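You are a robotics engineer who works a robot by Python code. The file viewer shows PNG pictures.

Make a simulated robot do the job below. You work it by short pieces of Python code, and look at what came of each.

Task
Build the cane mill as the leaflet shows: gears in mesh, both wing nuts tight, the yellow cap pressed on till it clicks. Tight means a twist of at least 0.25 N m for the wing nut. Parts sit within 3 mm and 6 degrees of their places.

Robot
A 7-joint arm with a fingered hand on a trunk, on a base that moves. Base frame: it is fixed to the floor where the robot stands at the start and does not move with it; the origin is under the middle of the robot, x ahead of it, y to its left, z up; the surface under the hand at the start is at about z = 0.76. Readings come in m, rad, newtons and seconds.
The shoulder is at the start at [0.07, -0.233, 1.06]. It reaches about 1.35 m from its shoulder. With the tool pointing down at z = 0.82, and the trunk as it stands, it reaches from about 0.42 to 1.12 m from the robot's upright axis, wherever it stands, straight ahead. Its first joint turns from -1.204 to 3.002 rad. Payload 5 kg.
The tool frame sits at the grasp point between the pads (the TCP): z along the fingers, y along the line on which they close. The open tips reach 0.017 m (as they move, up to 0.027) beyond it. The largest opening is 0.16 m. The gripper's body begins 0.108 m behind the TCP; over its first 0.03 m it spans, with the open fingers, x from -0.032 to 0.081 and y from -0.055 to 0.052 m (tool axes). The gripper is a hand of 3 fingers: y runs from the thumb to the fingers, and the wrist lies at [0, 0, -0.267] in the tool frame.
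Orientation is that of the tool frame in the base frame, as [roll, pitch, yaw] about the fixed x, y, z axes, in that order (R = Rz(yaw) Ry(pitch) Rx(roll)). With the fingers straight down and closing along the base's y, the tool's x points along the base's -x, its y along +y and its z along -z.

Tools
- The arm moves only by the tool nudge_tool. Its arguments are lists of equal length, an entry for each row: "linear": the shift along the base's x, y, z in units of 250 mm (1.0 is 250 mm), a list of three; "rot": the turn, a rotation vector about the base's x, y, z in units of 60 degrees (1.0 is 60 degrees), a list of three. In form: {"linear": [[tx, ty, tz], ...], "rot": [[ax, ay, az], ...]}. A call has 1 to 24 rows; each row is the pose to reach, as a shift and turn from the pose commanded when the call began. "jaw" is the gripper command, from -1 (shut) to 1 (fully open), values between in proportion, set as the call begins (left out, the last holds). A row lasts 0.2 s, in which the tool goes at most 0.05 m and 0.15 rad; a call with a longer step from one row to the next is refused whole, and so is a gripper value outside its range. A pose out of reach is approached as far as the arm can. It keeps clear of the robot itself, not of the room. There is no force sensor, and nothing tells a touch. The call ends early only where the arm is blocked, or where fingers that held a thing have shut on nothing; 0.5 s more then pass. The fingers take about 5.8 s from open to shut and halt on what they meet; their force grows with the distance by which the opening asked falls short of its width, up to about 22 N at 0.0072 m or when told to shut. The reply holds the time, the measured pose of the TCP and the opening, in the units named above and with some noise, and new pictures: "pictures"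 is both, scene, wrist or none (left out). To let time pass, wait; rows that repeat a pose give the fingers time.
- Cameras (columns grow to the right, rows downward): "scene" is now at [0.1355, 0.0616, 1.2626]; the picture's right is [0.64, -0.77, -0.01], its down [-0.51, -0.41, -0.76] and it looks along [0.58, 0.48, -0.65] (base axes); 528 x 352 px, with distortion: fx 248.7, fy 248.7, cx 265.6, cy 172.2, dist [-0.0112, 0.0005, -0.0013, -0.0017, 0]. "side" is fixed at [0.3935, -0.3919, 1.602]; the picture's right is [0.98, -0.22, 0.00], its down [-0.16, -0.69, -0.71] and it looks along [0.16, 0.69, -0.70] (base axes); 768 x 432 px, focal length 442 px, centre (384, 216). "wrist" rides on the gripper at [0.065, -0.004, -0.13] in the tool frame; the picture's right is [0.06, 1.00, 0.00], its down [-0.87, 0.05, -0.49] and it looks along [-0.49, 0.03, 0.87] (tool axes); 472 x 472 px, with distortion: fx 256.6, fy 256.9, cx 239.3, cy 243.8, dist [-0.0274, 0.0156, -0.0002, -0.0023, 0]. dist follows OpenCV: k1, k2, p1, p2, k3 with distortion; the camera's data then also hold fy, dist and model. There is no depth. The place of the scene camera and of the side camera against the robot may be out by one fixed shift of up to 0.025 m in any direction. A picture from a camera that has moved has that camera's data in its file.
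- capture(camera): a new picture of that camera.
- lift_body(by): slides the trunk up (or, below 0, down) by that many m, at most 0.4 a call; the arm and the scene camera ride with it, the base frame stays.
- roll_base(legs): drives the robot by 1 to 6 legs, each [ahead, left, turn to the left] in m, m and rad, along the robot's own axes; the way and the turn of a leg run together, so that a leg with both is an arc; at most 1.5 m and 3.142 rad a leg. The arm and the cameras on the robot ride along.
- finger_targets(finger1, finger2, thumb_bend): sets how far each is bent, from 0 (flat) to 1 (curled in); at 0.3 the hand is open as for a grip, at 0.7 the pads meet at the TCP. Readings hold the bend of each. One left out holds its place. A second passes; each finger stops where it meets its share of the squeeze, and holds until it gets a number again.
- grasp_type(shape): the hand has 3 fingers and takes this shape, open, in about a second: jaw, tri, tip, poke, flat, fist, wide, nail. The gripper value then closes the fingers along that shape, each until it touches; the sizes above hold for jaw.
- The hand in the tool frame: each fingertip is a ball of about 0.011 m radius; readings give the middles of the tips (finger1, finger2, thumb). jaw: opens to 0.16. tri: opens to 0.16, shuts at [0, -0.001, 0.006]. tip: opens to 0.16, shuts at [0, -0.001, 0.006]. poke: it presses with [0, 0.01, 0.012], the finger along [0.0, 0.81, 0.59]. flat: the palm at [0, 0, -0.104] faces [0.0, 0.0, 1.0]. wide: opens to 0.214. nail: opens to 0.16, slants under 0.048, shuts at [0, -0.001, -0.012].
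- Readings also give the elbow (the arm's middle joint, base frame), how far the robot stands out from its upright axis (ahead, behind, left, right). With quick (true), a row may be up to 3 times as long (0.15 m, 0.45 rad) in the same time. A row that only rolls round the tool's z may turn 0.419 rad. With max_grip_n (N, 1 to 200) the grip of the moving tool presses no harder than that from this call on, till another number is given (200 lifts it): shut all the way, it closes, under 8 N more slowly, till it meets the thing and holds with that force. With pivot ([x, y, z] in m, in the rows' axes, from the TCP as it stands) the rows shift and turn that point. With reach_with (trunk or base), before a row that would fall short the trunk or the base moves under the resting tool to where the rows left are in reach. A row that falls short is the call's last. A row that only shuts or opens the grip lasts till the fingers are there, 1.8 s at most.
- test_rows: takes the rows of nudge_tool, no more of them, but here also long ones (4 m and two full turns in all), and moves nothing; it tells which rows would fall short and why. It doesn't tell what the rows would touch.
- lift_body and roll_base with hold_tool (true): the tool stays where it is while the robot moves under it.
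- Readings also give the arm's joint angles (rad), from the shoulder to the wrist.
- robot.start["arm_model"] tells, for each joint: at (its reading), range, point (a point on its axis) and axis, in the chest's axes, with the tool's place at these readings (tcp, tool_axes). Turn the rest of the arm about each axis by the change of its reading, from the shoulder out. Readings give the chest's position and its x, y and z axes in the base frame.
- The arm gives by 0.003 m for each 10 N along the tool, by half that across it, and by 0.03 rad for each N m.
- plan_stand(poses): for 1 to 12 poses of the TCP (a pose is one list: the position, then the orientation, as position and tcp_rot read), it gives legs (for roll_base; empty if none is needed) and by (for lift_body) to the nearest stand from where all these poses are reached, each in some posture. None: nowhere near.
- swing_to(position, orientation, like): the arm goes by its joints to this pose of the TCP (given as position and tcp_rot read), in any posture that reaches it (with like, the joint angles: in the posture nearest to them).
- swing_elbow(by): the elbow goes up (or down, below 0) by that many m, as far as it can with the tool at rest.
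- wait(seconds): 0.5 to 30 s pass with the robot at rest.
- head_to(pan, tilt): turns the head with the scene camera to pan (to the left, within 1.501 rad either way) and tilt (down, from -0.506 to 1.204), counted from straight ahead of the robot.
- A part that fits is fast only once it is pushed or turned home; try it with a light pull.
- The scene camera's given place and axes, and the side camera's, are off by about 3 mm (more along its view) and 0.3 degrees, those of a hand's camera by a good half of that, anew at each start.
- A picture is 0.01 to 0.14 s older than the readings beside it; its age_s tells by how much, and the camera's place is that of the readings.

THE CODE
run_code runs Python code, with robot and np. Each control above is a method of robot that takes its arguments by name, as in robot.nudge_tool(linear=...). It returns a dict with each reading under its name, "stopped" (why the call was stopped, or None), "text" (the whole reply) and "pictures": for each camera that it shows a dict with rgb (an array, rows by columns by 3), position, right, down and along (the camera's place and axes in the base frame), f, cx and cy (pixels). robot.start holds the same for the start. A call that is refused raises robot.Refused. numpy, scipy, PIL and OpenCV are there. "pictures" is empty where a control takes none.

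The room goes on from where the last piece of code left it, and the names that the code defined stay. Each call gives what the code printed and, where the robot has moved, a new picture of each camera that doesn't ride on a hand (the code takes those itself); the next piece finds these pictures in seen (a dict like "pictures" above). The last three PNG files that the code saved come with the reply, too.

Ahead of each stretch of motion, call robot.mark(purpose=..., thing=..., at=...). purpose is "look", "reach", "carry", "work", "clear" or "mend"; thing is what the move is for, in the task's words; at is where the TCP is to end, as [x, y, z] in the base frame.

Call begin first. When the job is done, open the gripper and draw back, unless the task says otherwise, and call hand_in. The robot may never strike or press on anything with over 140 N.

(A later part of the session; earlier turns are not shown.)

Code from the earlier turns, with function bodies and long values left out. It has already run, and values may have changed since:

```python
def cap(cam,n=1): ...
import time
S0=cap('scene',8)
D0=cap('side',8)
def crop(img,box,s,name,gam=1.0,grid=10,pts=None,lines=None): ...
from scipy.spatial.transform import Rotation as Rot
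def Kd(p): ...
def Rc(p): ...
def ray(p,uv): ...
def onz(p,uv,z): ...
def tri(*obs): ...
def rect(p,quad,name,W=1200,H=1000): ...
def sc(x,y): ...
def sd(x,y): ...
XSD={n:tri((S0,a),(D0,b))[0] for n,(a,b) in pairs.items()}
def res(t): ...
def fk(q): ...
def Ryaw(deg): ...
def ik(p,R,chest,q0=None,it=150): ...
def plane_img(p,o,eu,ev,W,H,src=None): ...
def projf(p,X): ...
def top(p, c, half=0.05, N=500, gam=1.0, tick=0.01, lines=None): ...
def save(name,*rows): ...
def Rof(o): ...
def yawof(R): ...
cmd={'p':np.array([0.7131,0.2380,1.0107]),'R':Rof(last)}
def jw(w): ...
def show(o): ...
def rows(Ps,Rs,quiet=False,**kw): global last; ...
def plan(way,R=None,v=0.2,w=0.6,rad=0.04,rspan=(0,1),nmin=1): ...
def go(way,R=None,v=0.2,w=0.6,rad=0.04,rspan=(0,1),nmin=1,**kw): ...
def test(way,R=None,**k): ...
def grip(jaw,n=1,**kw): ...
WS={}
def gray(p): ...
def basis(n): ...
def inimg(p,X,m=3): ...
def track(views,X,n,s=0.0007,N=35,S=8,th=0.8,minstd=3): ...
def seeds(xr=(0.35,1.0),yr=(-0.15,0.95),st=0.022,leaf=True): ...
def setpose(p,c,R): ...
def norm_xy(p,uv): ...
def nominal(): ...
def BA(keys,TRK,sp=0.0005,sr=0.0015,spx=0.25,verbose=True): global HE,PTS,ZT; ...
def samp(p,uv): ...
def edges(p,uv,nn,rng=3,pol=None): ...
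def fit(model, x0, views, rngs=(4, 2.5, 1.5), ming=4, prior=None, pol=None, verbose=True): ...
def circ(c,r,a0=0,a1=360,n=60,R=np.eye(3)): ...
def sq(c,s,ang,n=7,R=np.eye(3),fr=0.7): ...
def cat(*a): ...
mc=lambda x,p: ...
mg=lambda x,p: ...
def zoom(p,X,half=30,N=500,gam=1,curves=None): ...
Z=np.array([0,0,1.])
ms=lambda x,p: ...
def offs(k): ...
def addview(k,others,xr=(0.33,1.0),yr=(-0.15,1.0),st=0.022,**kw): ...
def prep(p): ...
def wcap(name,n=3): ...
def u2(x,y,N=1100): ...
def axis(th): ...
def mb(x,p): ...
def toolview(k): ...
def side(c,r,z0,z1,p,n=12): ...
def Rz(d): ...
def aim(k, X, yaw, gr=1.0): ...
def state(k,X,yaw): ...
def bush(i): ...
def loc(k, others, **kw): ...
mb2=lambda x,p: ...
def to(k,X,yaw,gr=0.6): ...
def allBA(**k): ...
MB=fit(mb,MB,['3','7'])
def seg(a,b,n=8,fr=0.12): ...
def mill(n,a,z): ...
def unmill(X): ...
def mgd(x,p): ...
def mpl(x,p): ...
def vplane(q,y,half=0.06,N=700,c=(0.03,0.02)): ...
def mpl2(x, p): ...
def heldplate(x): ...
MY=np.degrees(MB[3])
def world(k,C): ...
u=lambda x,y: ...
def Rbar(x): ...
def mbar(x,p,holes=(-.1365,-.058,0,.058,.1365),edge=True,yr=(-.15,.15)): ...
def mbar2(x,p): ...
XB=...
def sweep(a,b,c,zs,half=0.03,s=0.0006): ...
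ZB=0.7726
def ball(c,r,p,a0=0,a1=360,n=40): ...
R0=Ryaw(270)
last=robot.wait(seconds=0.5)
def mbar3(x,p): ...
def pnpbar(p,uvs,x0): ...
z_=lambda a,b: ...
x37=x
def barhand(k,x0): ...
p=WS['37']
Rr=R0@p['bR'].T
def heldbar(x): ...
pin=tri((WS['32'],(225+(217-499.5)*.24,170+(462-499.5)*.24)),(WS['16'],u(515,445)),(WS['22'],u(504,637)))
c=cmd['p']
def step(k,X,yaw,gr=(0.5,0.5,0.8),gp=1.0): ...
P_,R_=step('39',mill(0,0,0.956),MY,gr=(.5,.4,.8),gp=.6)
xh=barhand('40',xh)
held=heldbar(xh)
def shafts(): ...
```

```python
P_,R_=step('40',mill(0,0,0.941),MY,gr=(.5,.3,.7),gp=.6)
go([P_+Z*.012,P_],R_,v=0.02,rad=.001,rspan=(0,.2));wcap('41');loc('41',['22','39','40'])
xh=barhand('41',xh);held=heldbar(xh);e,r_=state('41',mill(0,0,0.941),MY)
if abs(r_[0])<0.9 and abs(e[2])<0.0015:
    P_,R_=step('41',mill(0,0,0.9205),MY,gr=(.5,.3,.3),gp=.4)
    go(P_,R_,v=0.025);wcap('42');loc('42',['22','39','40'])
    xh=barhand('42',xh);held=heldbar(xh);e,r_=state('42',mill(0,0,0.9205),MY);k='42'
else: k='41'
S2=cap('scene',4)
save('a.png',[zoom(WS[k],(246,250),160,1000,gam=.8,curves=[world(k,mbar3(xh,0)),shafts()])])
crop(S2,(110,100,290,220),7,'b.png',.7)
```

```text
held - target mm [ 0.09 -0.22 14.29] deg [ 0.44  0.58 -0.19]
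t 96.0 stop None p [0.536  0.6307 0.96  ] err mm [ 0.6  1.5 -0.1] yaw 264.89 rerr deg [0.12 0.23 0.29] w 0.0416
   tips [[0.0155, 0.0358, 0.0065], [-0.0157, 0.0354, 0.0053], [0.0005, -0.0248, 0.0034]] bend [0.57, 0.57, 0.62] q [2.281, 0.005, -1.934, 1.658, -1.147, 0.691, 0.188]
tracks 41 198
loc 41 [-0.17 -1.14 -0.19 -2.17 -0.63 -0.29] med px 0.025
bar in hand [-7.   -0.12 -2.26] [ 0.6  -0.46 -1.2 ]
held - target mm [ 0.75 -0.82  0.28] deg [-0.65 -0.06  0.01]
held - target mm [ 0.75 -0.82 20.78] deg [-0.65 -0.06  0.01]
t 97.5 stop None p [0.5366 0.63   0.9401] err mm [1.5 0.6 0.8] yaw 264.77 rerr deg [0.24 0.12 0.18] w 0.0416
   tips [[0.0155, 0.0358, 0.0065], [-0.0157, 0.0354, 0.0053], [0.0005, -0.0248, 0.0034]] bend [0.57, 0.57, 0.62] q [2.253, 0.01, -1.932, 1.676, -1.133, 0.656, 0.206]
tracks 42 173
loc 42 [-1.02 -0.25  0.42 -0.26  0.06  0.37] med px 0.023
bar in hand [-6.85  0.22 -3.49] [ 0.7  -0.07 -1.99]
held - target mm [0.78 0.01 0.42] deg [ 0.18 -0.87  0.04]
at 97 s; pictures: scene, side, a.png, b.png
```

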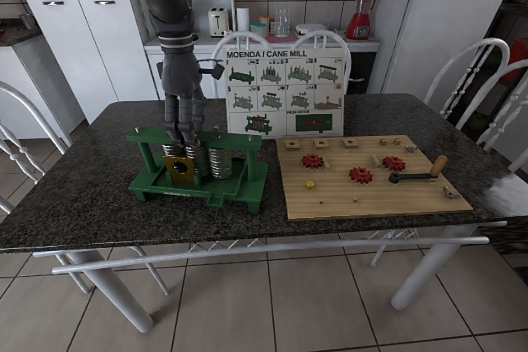

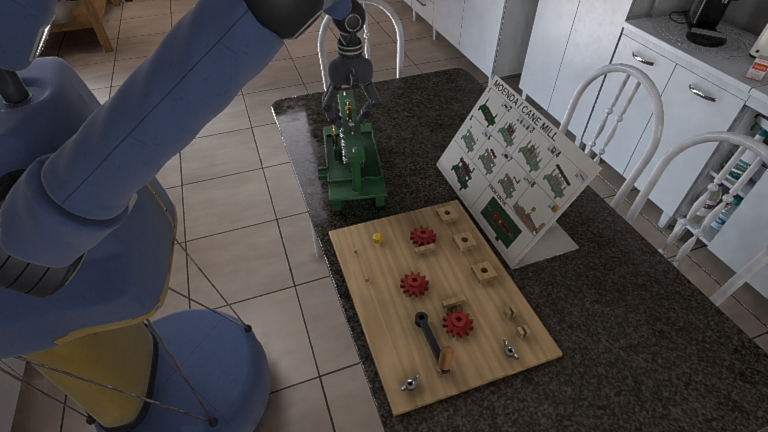

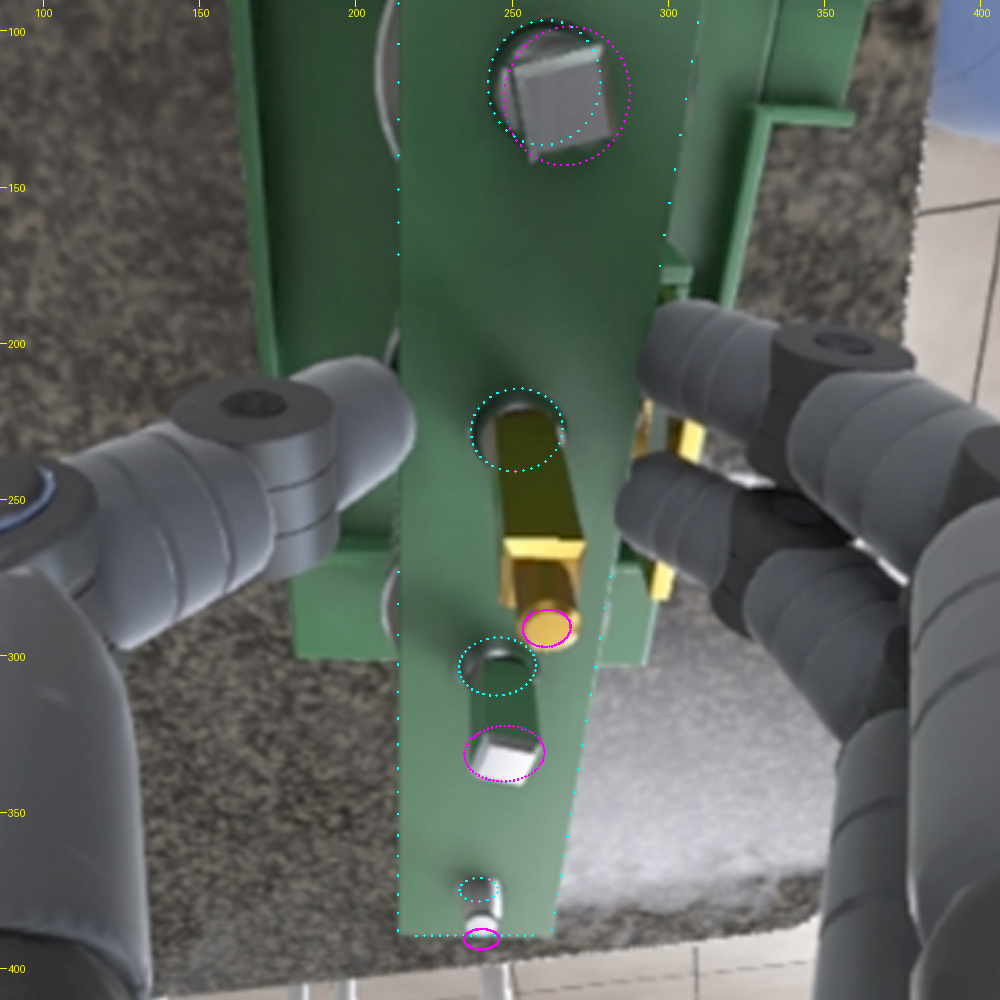

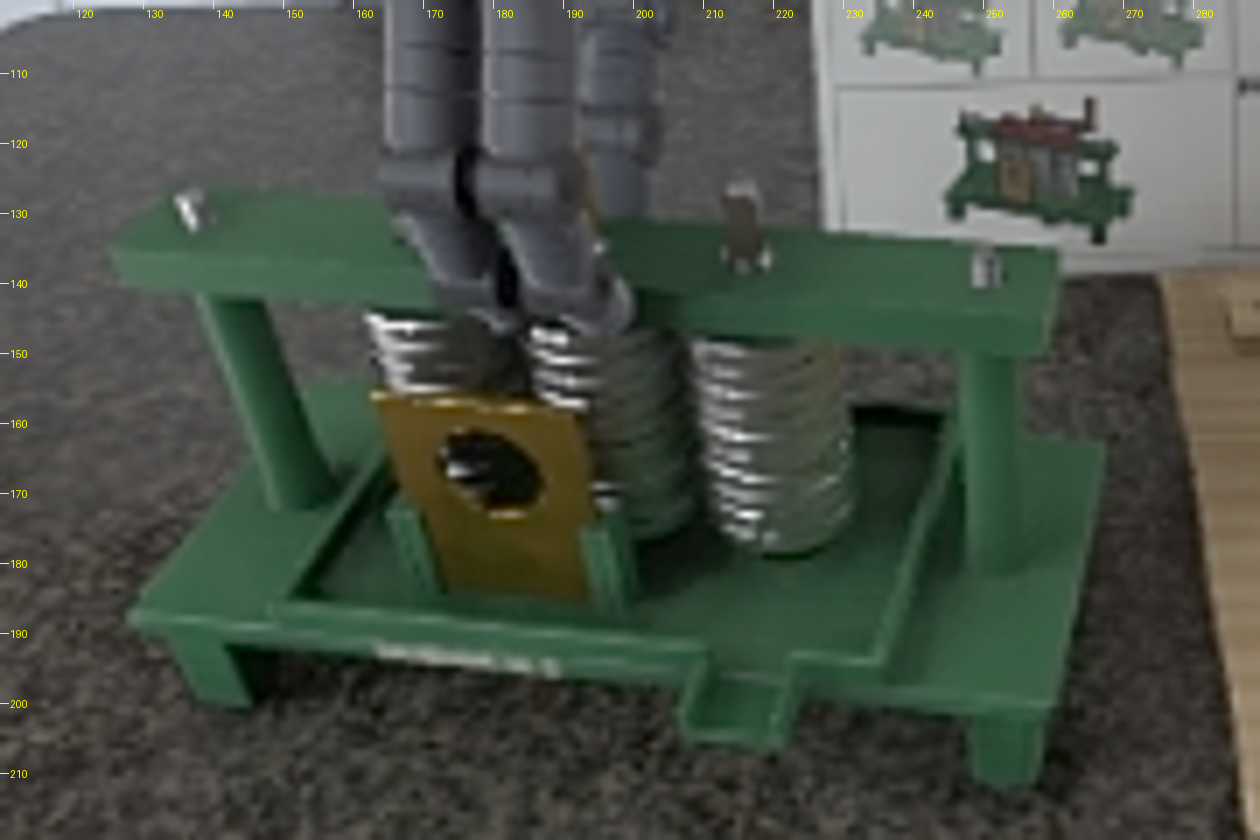

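```python
robot.mark(purpose='clear',thing='top bar',at=list(cmd['p']+Z*0.085))
grip(jw(0.066),quiet=True)
go(cmd['p']+Z*0.085,v=0.15);wcap('43');loc('43',['16','22','39'])
BAR=fit(mbar3,np.r_[mill(0,0,.9365),MB[3],0,0,XB[6:]],['43','42'],rngs=(3,2,1.2),prior=[1,1,1,1,1,.002]+[1e-6]*6);print(unmill(BAR[:3]),np.degrees(BAR[3:6]))
mn=lambda x,p:cat(circ(x[:3],x[3],n=30),circ(x[:3],x[4],-50,60,16),circ(x[:3],x[4],130,240,16))
N2=fit(mn,[0.7305,-0.0145,0.781,.0045,.01],['0','1','23','24','26'],rngs=(3,2,1.2))
save('a.png',[zoom(WS[k],N2[:3]+Z*.004,h,500,.8,curves=[mn(N2,0)]) for k,h in[('0',25),('1',25),('24',45)]],[zoom(WS['23'],N2[:3]+Z*.004,36,500,.8),zoom(S0,XSD['nut2'],15,500,.7),zoom(D0,XSD['nut1'],15,500,.7)])
save('b.png',[zoom(WS['43'],(236,236),236,1000,gam=.8,curves=[mbar3(BAR,0),shafts()])])
```

```text
t 100.1 stop None p [0.5332 0.6307 1.0229] err mm [-1.9  1.3 -1.4] yaw 264.77 rerr deg [0.25 0.23 0.18] w 0.0661
   tips [[0.0152, 0.044, 0.0064], [-0.0147, 0.0426, 0.0059], [0.0, -0.0443, 0.005]] bend [0.53, 0.53, 0.54] q [2.351, 0.009, -1.918, 1.606, -1.187, 0.784, 0.134]
tracks 43 276
loc 43 [ 0.49 -0.8   0.84  0.01 -0.07  0.55] med px 0.022
fit [0.5281, 0.63019, 0.93789, -0.079, 0.0008, 3e-05, 0.04374, 0.00852, 0.00524, 0.31966, 0.01567, 0.13844] n [165, 146] med 0.22
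[ 0.0002 -0.0003  0.9379] [-4.5264  0.0456  0.0016]
fit [0.7304, -0.01515, 0.78313, 0.00506, 0.01049] n [62, 60, 62, 61, 58] med 0.18
at 100 s; pictures: scene, side, a.png, b.png
```

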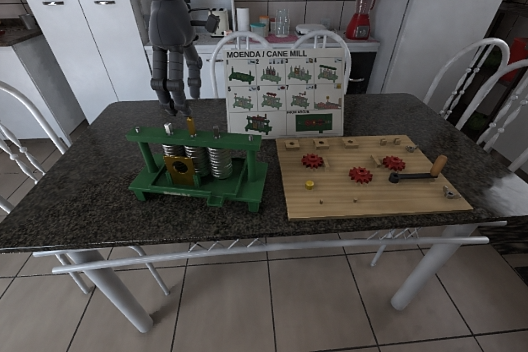

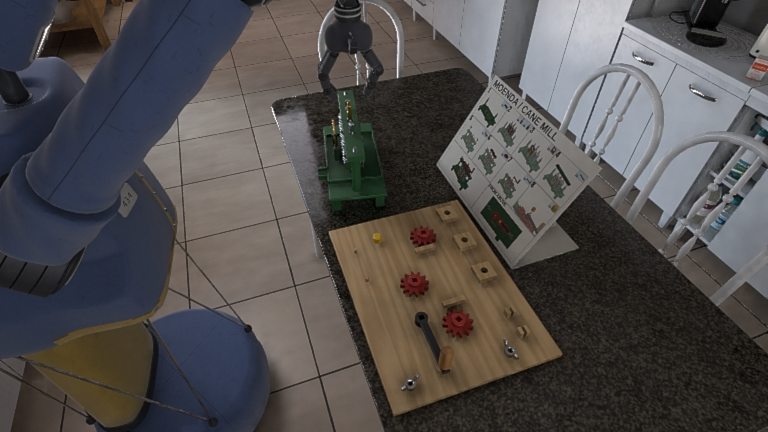

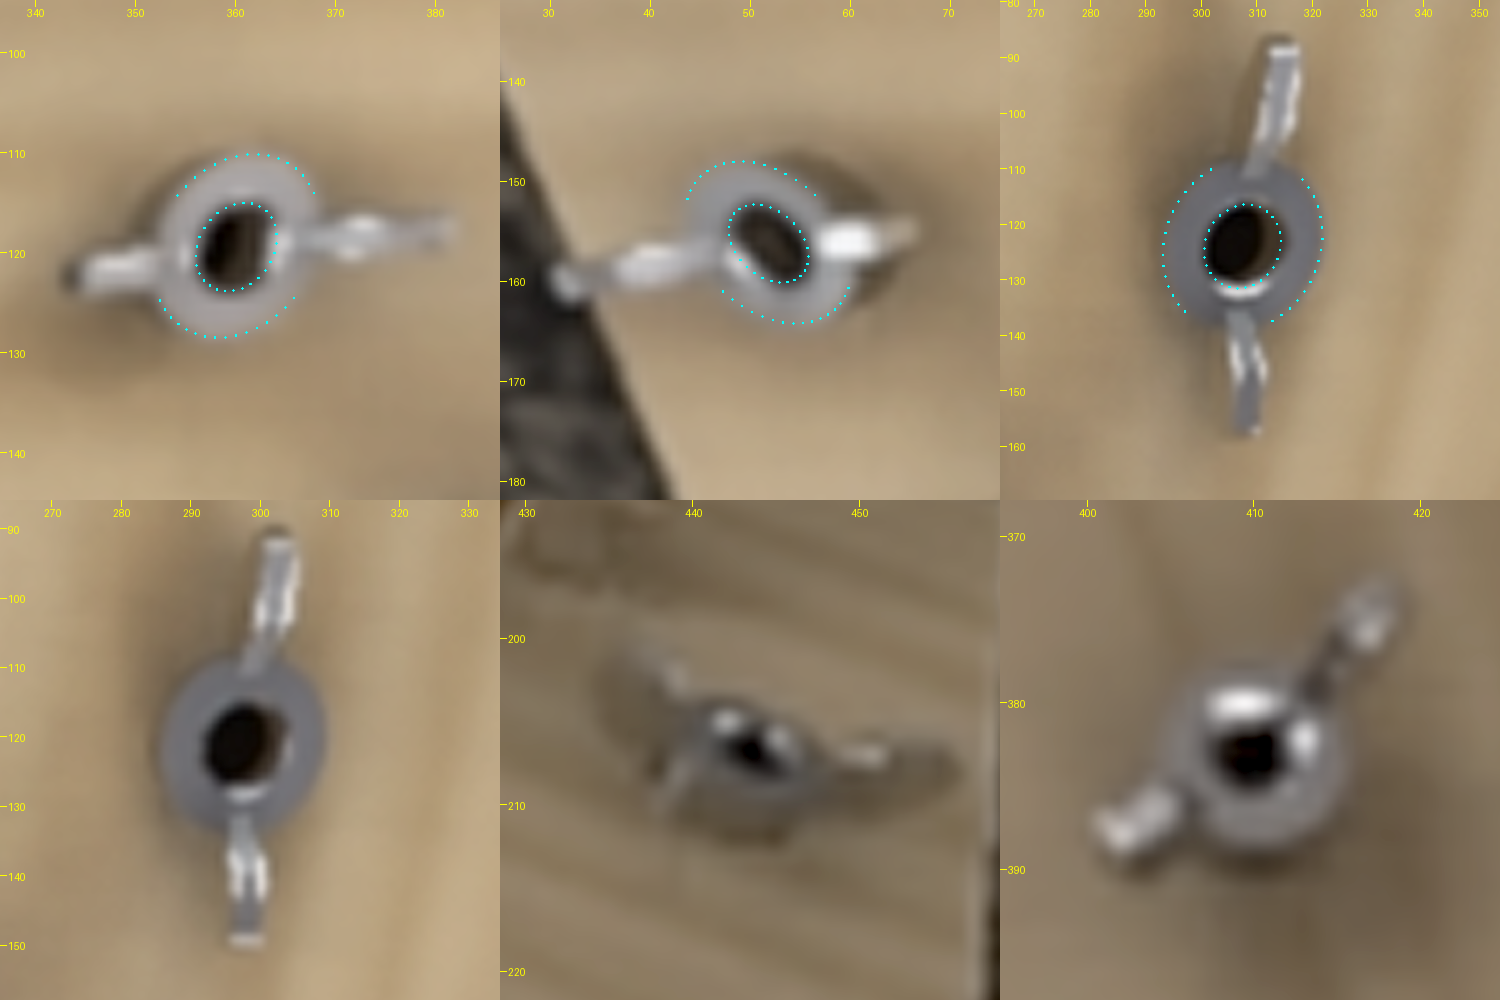

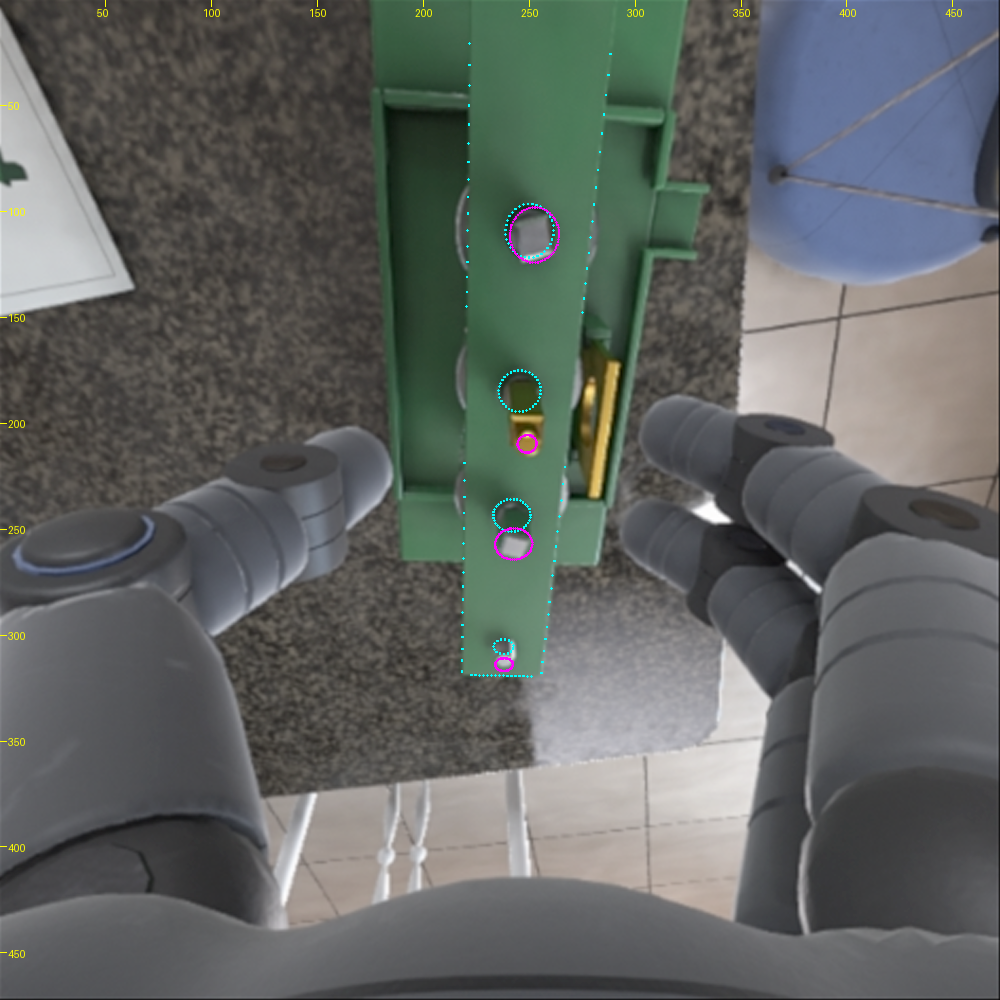

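```python
STR=fit(mc,np.r_[tri((WS['20'],(261.2,51.2)),(WS['21'],(273,22.5)),(WS['22'],(254.8,71.3)))[0],.0039],['20','21','22'],rngs=(2,1.2));print(unmill(STR[:3]))
STL=fit(lambda x,p:circ(x[:3],x[3],n=30),np.r_[mill(0,.138,.949),.0039],['8','9','7','22','42'],rngs=(3,2,1.2));print(unmill(STL[:3]))
wa=tri((WS['0'],(343.7,122.3)),(WS['1'],(31.5,160.3)),(WS['23'],(302.5,92)),(WS['24'],(315,88.7)));wb=tri((WS['0'],(381,117.7)),(WS['1'],(65.5,155)),(WS['23'],(298,149.2)),(WS['24'],(308.3,157.3)))
print(wa,wb);d=wb[0]-wa[0];NY2=np.degrees(np.arctan2(d[1],d[0]));print(NY2,np.linalg.norm(d))
robot.mark(purpose='reach',thing='wing nut',at=[N2[0],N2[1],0.789])
P_,R_=to('23',np.r_[N2[:2],0.83],NY2+180,gr=0.3)
go([[0.62,0.48,1.03],[0.715,0.06,0.93],P_+Z*.03,P_],R_,v=0.25,rad=0.08,jaw=jw(0.034));wcap('44');loc('44',['0','23','24','17'],st=0.018)
save('a.png',[zoom(WS['44'],(236,236),236,1000,gam=.8,curves=[mn(N2,0)])])
save('b.png',[zoom(WS[k],STR[:3],30,400,curves=[mc(STR,0)]) for k in ['20','21','22']],[zoom(WS[k],STL[:3],15,400,curves=[mc(STL,0)]) for k in ['8','9','42']])
```

```text
fit [0.51642, 0.49308, 0.94554, 0.00417] n [55, 47, 40] med 0.2
[-0.0005 -0.1379  0.9455]
fit [0.5389, 0.76828, 0.94768, 0.00415] n [30, 30, 29, 29, 29] med 0.1
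[-0.0001  0.1382  0.9477]
(array([ 0.7346, -0.0374,  0.7917]), [0.0009, 0.0007, 0.0005, 0.0007]) (array([0.7256, 0.007 , 0.79  ]), [0.0009, 0.0012, 0.0008, 0.0011])
101.42950396760642 0.0452957515941078
t 104.3 stop None p [ 0.7313 -0.0166  0.8283] err mm [ 0.   0.5 -1. ] yaw 281.33 rerr deg [ 0.3  -0.12 -0.05] w 0.0347
   tips [[0.0154, 0.0276, 0.0054], [-0.0154, 0.0269, 0.0069], [-0.0001, -0.0279, 0.0029]] bend [0.62, 0.62, 0.61] q [2.168, 0.709, -2.356, 1.468, -1.246, 0.471, -1.108]
tracks 44 64
loc 44 [-0.39  0.1   0.23 -0.51  0.48  0.39] med px 0.046
at 104 s; pictures: scene, side, a.png, b.png
```

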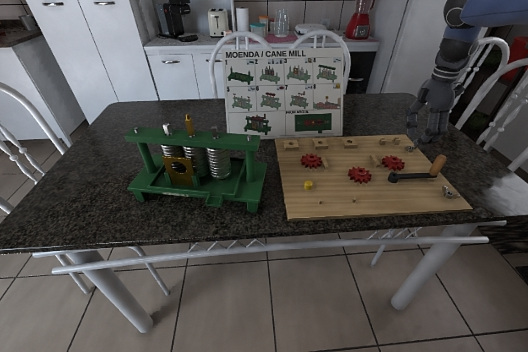

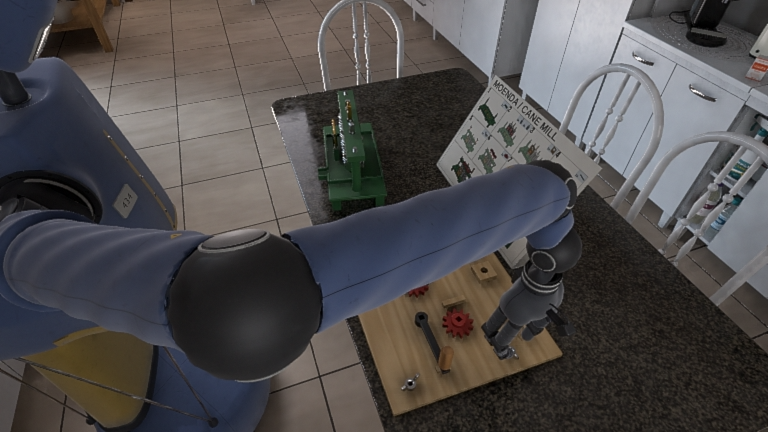

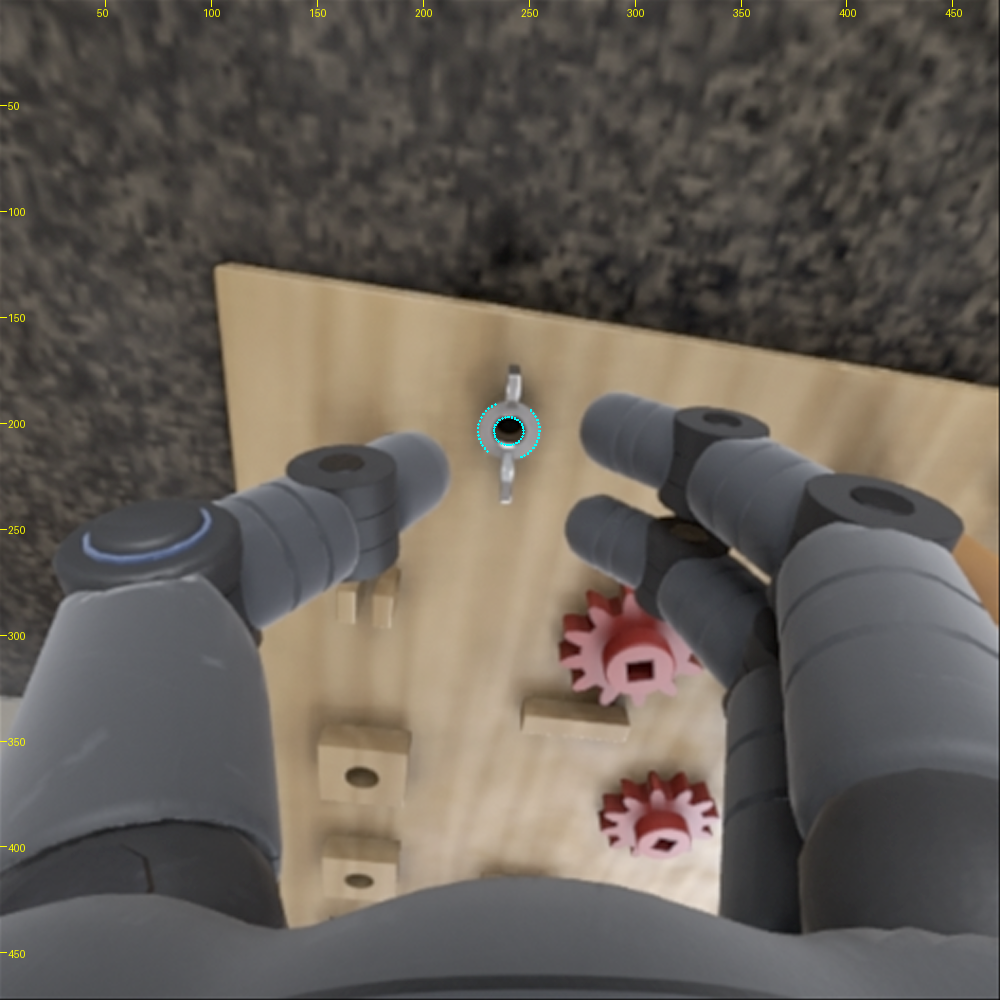

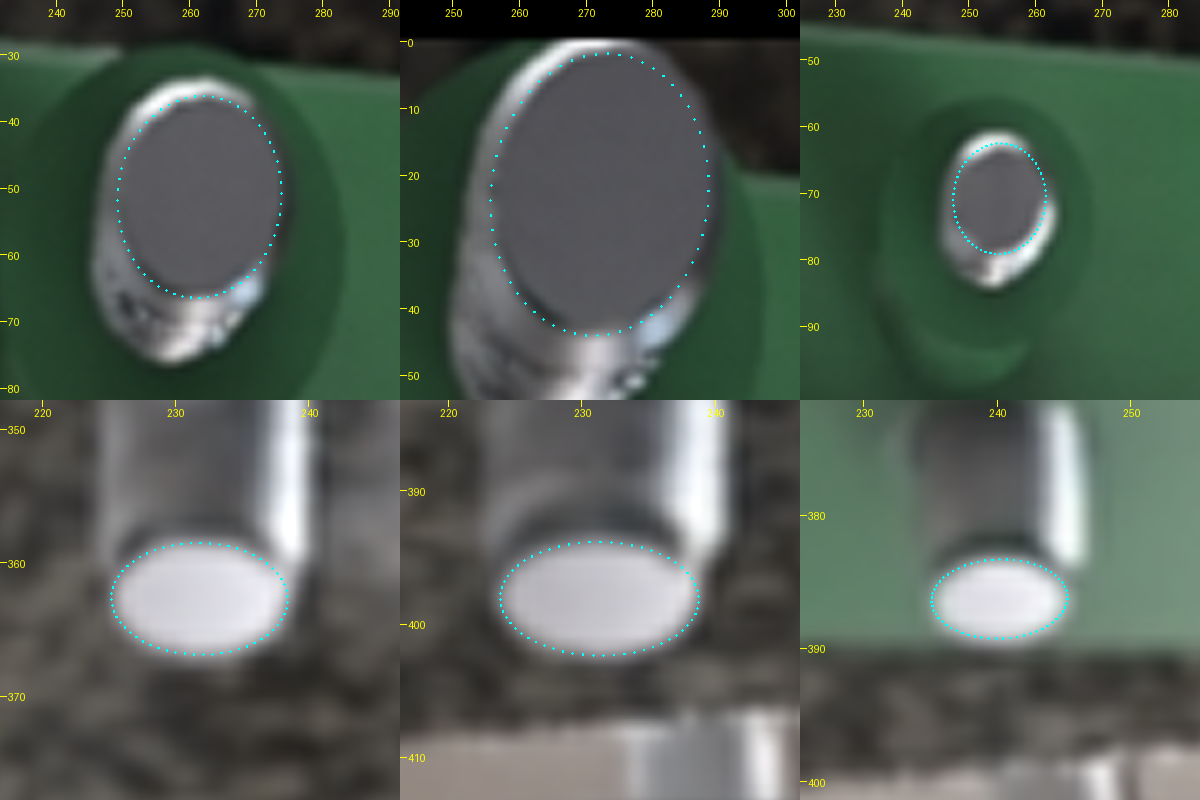

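```python
N2=fit(mn,N2,['23','24','44'],rngs=(2,1.2),prior=[1,1,1e-5,1,1])
P_,R_=to('44',np.r_[N2[:2],ZB+0.016]-Ryaw(NY2+180)@[0,0.0038,0],NY2+180,gr=0.6)
go([P_+Z*.015,P_],R_,v=0.05,rspan=(0,.5),rad=.005,jaw=jw(0.021));wcap('45');loc('45',['44','24','23'],st=0.015)
p=WS['45'];print(p['bp'],p['bR'].T@(N2[:3]-p['bp']))
grip(-1,n=4);wcap('46');loc('46',['44','45'],st=0.015)
p=WS['46'];x=fit(mn,N2,['46'],rngs=(4,2,1.2),prior=[1,1,1e-5,1,1]);print(p['bp'],p['bR'].T@(x[:3]-p['bp']))
save('a.png',[zoom(WS[k],(245,228),75,700,curves=[mn(x,0)]) for k in ['45','46']])
```

```text
fit [0.73035, -0.01537, 0.78313, 0.00494, 0.01047] n [62, 62, 62] med 0.14
t 105.7 stop None p [ 0.7342 -0.0142  0.7901] err mm [-0.   0.8  1.1] yaw 281.73 rerr deg [ 0.29 -0.04  0.3 ] w 0.0205
   tips [[0.0157, 0.0203, 0.0059], [-0.0147, 0.02, 0.0062], [0.0003, -0.0206, 0.004]] bend [0.65, 0.65, 0.65] q [2.115, 0.714, -2.347, 1.47, -1.21, 0.436, -1.098]
tracks 45 47
loc 45 [ 0.37  0.33 -0.9   0.4   0.04  1.35] med px 0.052
[ 0.7343 -0.0139  0.7897] [0.0007 0.0042 0.0065]
t 107.5 stop None p [ 0.7347 -0.0137  0.79  ] err mm [0.5 1.3 1. ] yaw 281.73 rerr deg [ 0.32 -0.15  0.3 ] w 0.0098
   tips [[0.015, 0.0145, 0.006], [-0.0148, 0.0128, 0.0059], [0.0002, -0.0155, 0.0042]] bend [0.68, 0.69, 0.68] q [2.115, 0.714, -2.347, 1.47, -1.208, 0.435, -1.098]
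tracks 46 51
loc 46 [ 0.25  0.56 -0.89 -0.85 -0.69  1.61] med px 0.029
fit [0.7306, -0.01553, 0.78313, 0.00518, 0.01029] n [46] med 0.18
[ 0.7348 -0.0133  0.7895] [0.0013 0.0046 0.0063]
at 108 s; pictures: scene, side, a.png
```

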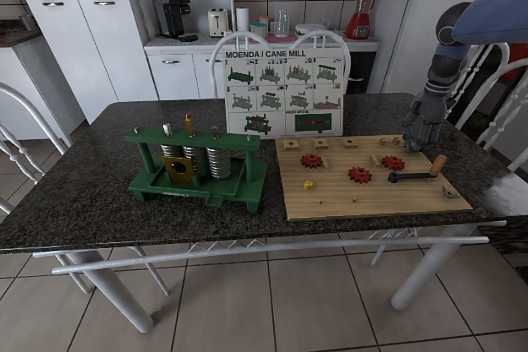

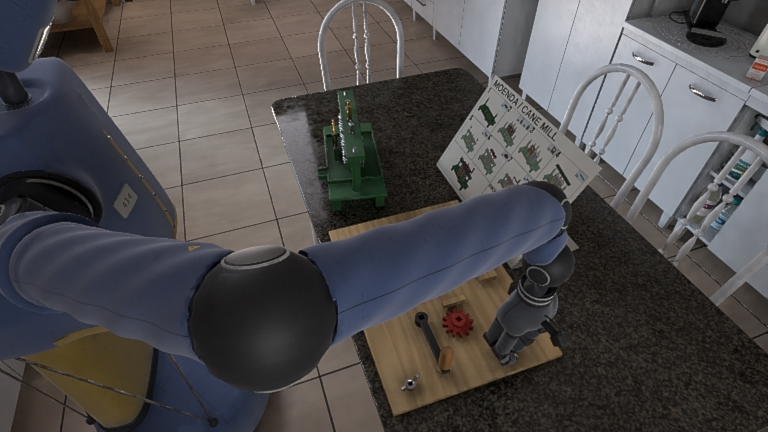

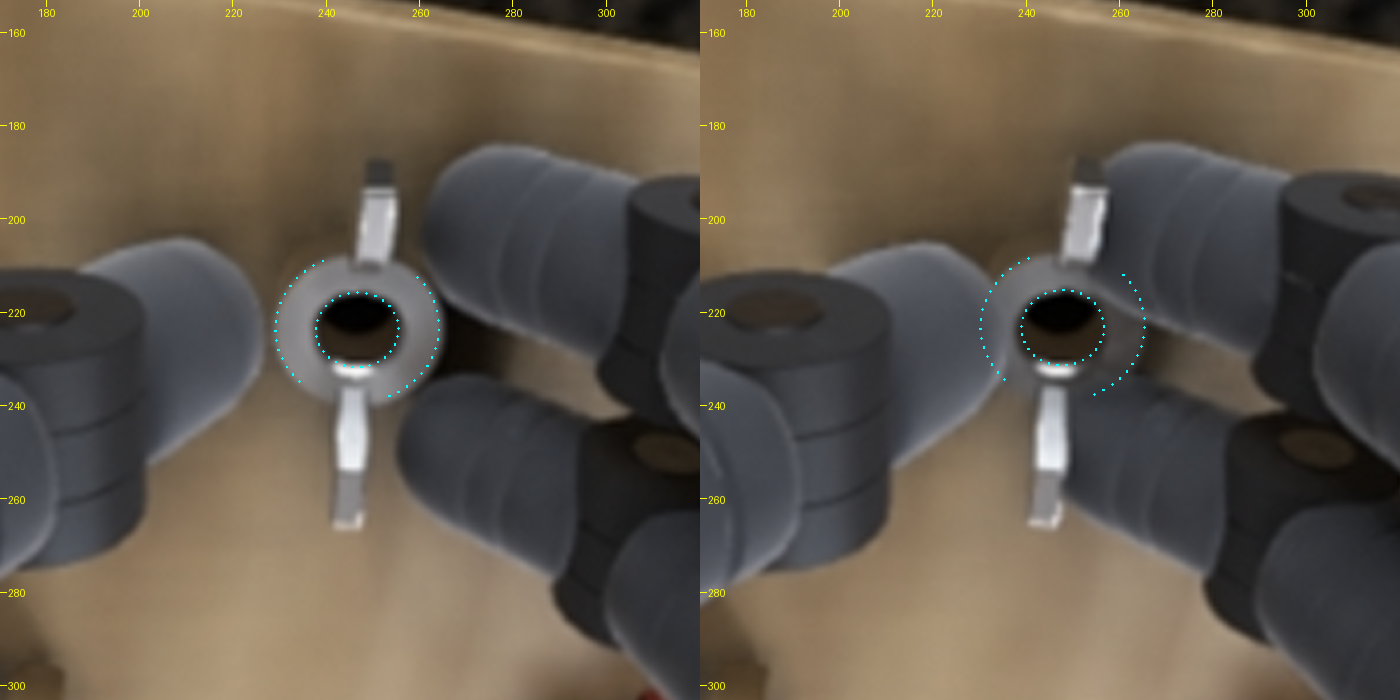

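```python
robot.mark(purpose='carry',thing='wing nut',at=list(STL[:3]+Z*0.018))
go(cmd['p']+Z*0.05,v=0.06);wcap('47')
save('a.png',[zoom(toolview(k),(247,226),50,700) for k in ['46','47']])
print(test([[0.62,0.5,1.02],[0.55,0.76,1.01],STL[:3]+Z*.03],445))
for yw in [445,400,270,110]:
    q,e,el=ik(STL[:3]+Z*.02,Ryaw(yw),np.array(last['chest position']),np.array([2.28,-0.24,-1.98,1.41,-1.07,0.77,0.13-np.radians(yw-270)]));print(yw,q)
```

```text
t 109.1 stop None p [ 0.7353 -0.0145  0.839 ] err mm [1.1 0.5 0. ] yaw 281.73 rerr deg [ 0.41 -0.02  0.3 ] w 0.0065
   tips [[0.0147, 0.0104, 0.005], [-0.015, 0.0081, 0.0035], [0.001, -0.0074, 0.0017]] bend [0.7, 0.71, 0.7] q [2.173, 0.698, -2.354, 1.456, -1.255, 0.483, -1.121]
every row is in reach
fingertips at the last pose, as now bent (base frame): [[0.551, 0.783, 0.973], [0.546, 0.753, 0.974], [0.531, 0.77, 0.976]]
445 [ 2.3077 -0.2556 -1.9887  1.3817 -1.0736  0.814  -2.9309]
400 [ 2.3077 -0.2557 -1.9887  1.3816 -1.0736  0.8141 -2.1455]
270 [ 2.3077 -0.2557 -1.9887  1.3814 -1.0736  0.8141  0.1234]
110 [ 2.3077 -0.2556 -1.9887  1.3817 -1.0736  0.814   2.916 ]
at 109 s; pictures: scene, side, a.png
```

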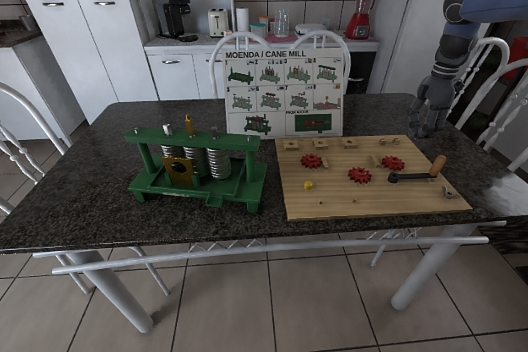

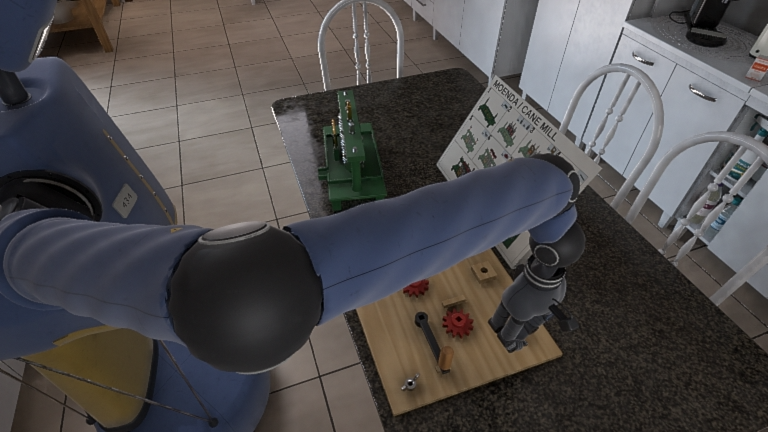

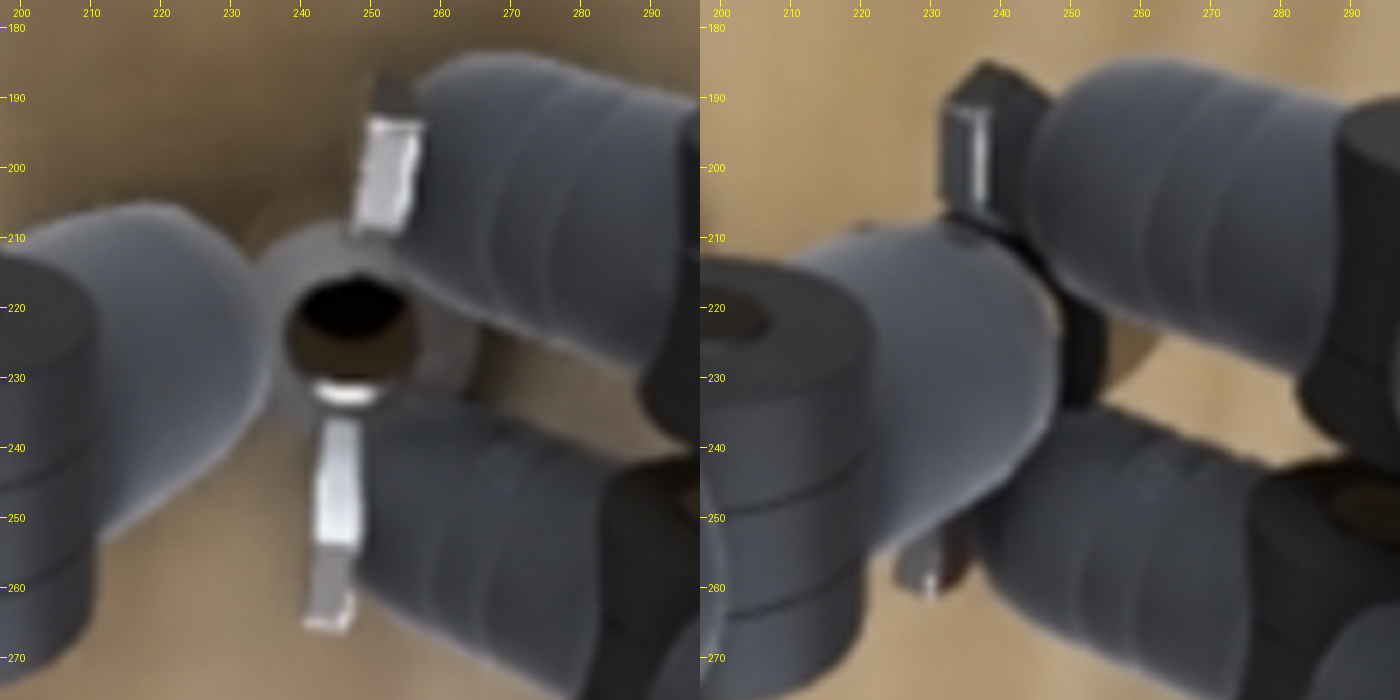

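```python
robot.mark(purpose='mend',thing='wing nut',at=[N2[0],N2[1],0.789])
dp,_=offs('46')
c=cmd['p'].copy();c[2]=ZB+0.0228-dp[2]
go(c,v=0.05);wcap('48')
grip(jw(0.024),n=2);wcap('49');loc('49',['44','45'],st=0.015)
p=WS['49'];x=fit(mn,N2,['49'],rngs=(6,4,2,1.2),prior=[1,1,1e-5,1e-4,1e-4]);print(p['bp'],p['bR'].T@(x[:3]-p['bp']))
save('a.png',[zoom(WS[k],(245,228),60,700,curves=[mn(x,0)]) for k in ['48','49']])
```

```text
t 110.5 stop None p [ 0.7357 -0.0135  0.7949] err mm [ 1.5  1.5 -0. ] yaw 281.73 rerr deg [0.27 0.08 0.3 ] w 0.0065
   tips [[0.0152, 0.0111, 0.0042], [-0.015, 0.0081, 0.0035], [0.001, -0.0074, 0.0017]] bend [0.7, 0.71, 0.7] q [2.121, 0.712, -2.346, 1.468, -1.216, 0.442, -1.101]
t 112.4 stop None p [ 0.7328 -0.0142  0.7946] err mm [-1.4  0.8 -0.3] yaw 281.73 rerr deg [0.27 0.08 0.3 ] w 0.0246
   tips [[0.0143, 0.0227, 0.0054], [-0.0143, 0.0228, 0.0066], [-0.0004, -0.024, 0.0047]] bend [0.64, 0.64, 0.64] q [2.121, 0.714, -2.346, 1.47, -1.216, 0.44, -1.101]
tracks 49 52
loc 49 [ 0.73 -0.43 -0.42  0.06 -1.17  1.49] med px 0.016
fit [0.72838, -0.01647, 0.78313, 0.00494, 0.01049] n [56] med 0.15
[ 0.7339 -0.0143  0.7946] [0.001  0.0058 0.0115]
at 112 s; pictures: scene, side, a.png
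```

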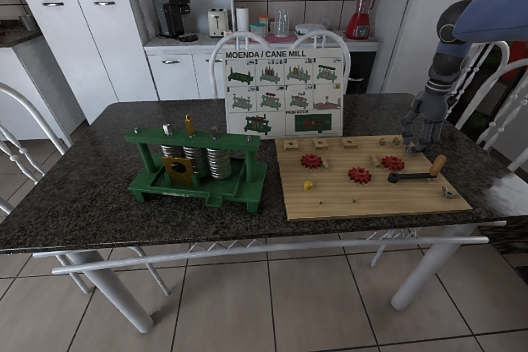

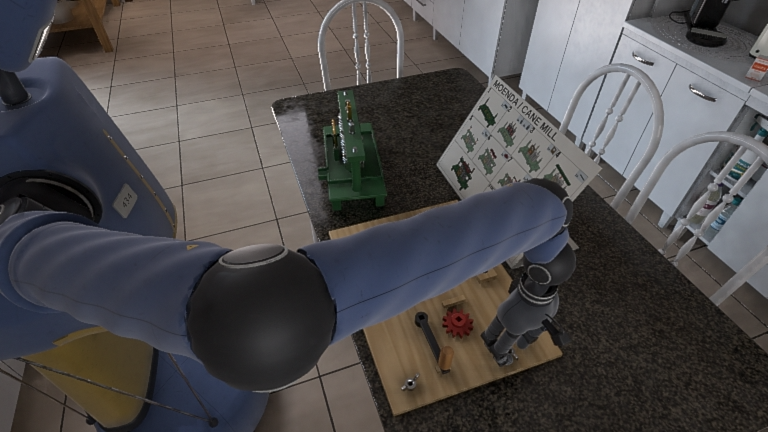

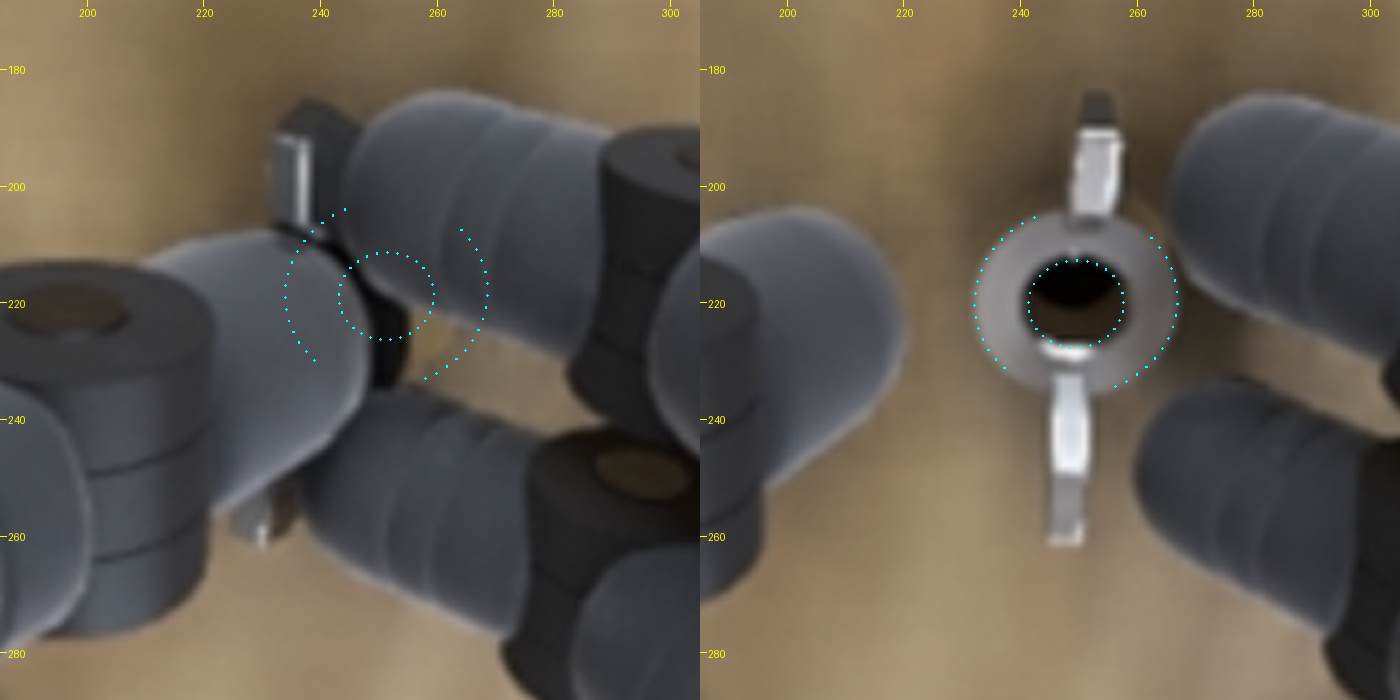

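```python
N2=x.copy();p=WS['49'];dp,_=offs('49')
P_=np.r_[N2[:2],ZB+0.0172]-p['bR']@[0.0002,0.0035,0]-dp
go(P_,v=0.03,nmin=2,quiet=True)
grip(-1,n=5,max_grip_n=6);wcap('50')
go(cmd['p']-Z*0.008,v=0.015);wcap('51');loc('51',['45','49'],st=0.015)
p=WS['51'];x=fit(mn,N2,['51'],rngs=(4,2,1.2),prior=[1,1,1e-5,1e-4,1e-4]);print(p['bp'],p['bR'].T@(x[:3]-p['bp']),'tips over board',(p['bp']+p['tips']@p['bR'].T)[:,2]-ZB)
save('a.png',[zoom(WS[k],(245,228),60,700) for k in ['50','51']])
```

```text
t 115.1 stop None p [ 0.7329 -0.0153  0.7916] err mm [0.8 0.9 1.5] yaw 281.73 rerr deg [0.27 0.08 0.3 ] w 0.01
   tips [[0.0155, 0.0141, 0.0061], [-0.0146, 0.0152, 0.0057], [0.0003, -0.0177, 0.0044]] bend [0.68, 0.68, 0.67] q [2.117, 0.717, -2.346, 1.475, -1.213, 0.433, -1.1]
t 116.3 stop None p [ 0.7327 -0.0154  0.79  ] err mm [0.6 0.8 7.9] yaw 281.73 rerr deg [ 0.29 -0.04  0.3 ] w 0.0104
   tips [[0.0155, 0.0141, 0.0061], [-0.0146, 0.0152, 0.0057], [0.0005, -0.0163, 0.0042]] bend [0.68, 0.68, 0.67] q [2.089, 0.731, -2.295, 1.461, -1.251, 0.412, -1.119]
tracks 51 54
loc 51 [-0.05  0.11 -0.86 -0.04 -0.47  1.74] med px 0.029
fit [0.72836, -0.01641, 0.78313, 0.00494, 0.01049] n [45] med 0.13
[ 0.7325 -0.015   0.7897] [0.0005 0.0043 0.0065] tips over board [0.0109 0.0114 0.0129]
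at 116 s; pictures: scene, side, a.png
```

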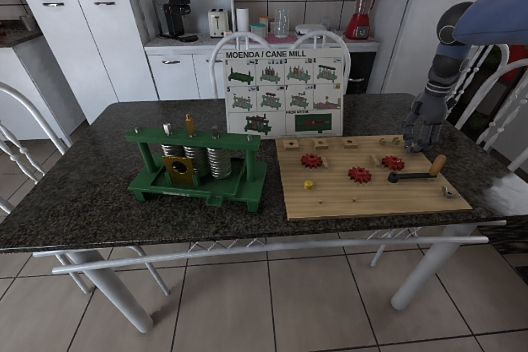

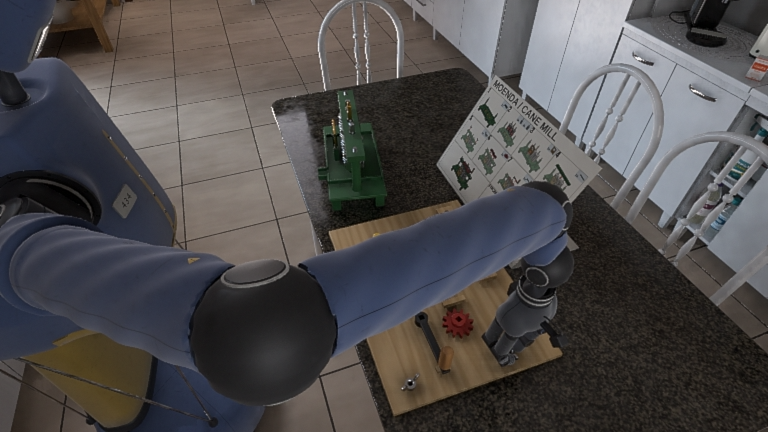

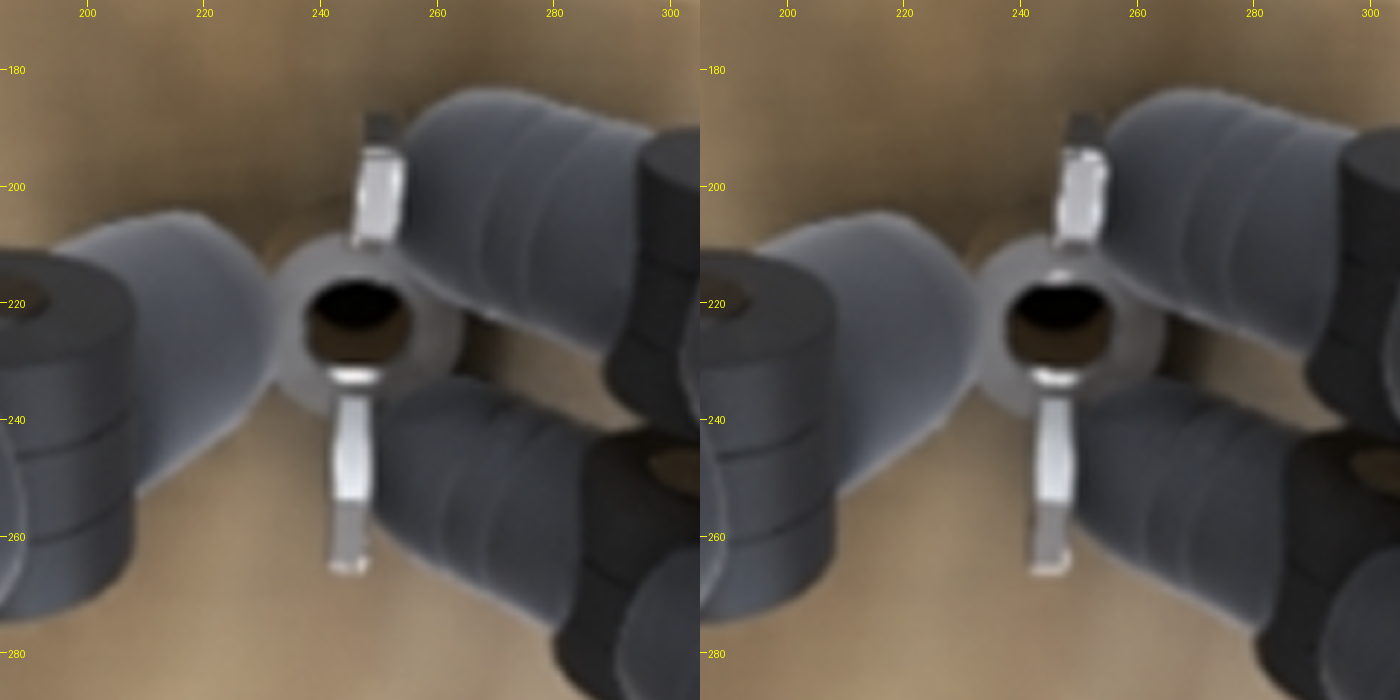

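```python
go(cmd['p']+Z*0.016,v=0.03);wcap('52',1)
time.sleep(1.0)
c=robot.capture(camera='wrist');print(c['taken'],c['text'])
last=robot.wait(seconds=1.5);show(last);wcap('53',1)
save('a.png',[zoom(WS[k],(245,228),50,500) for k in ['51','52','53']])
```

```text
t 117.4 stop None p [ 0.7326 -0.0145  0.798 ] err mm [ 0.5  1.7 -0.1] yaw 281.73 rerr deg [ 0.29 -0.04  0.3 ] w 0.0098
   tips [[0.0155, 0.0141, 0.0061], [-0.0156, 0.015, 0.0064], [0.0005, -0.0163, 0.0042]] bend [0.68, 0.68, 0.67] q [2.1, 0.733, -2.29, 1.464, -1.264, 0.415, -1.119]
 taken
t 118.9 stop None p [ 0.7327 -0.0147  0.7975] err mm [ 0.6  1.5 -0.6] yaw 281.73 rerr deg [0.27 0.08 0.3 ] w 0.0098
   tips [[0.0155, 0.0141, 0.0061], [-0.0156, 0.015, 0.0064], [0.0005, -0.0163, 0.0042]] bend [0.68, 0.68, 0.67] q [2.1, 0.731, -2.29, 1.464, -1.264, 0.415, -1.119]
at 119 s; pictures: scene, side, a.png
```

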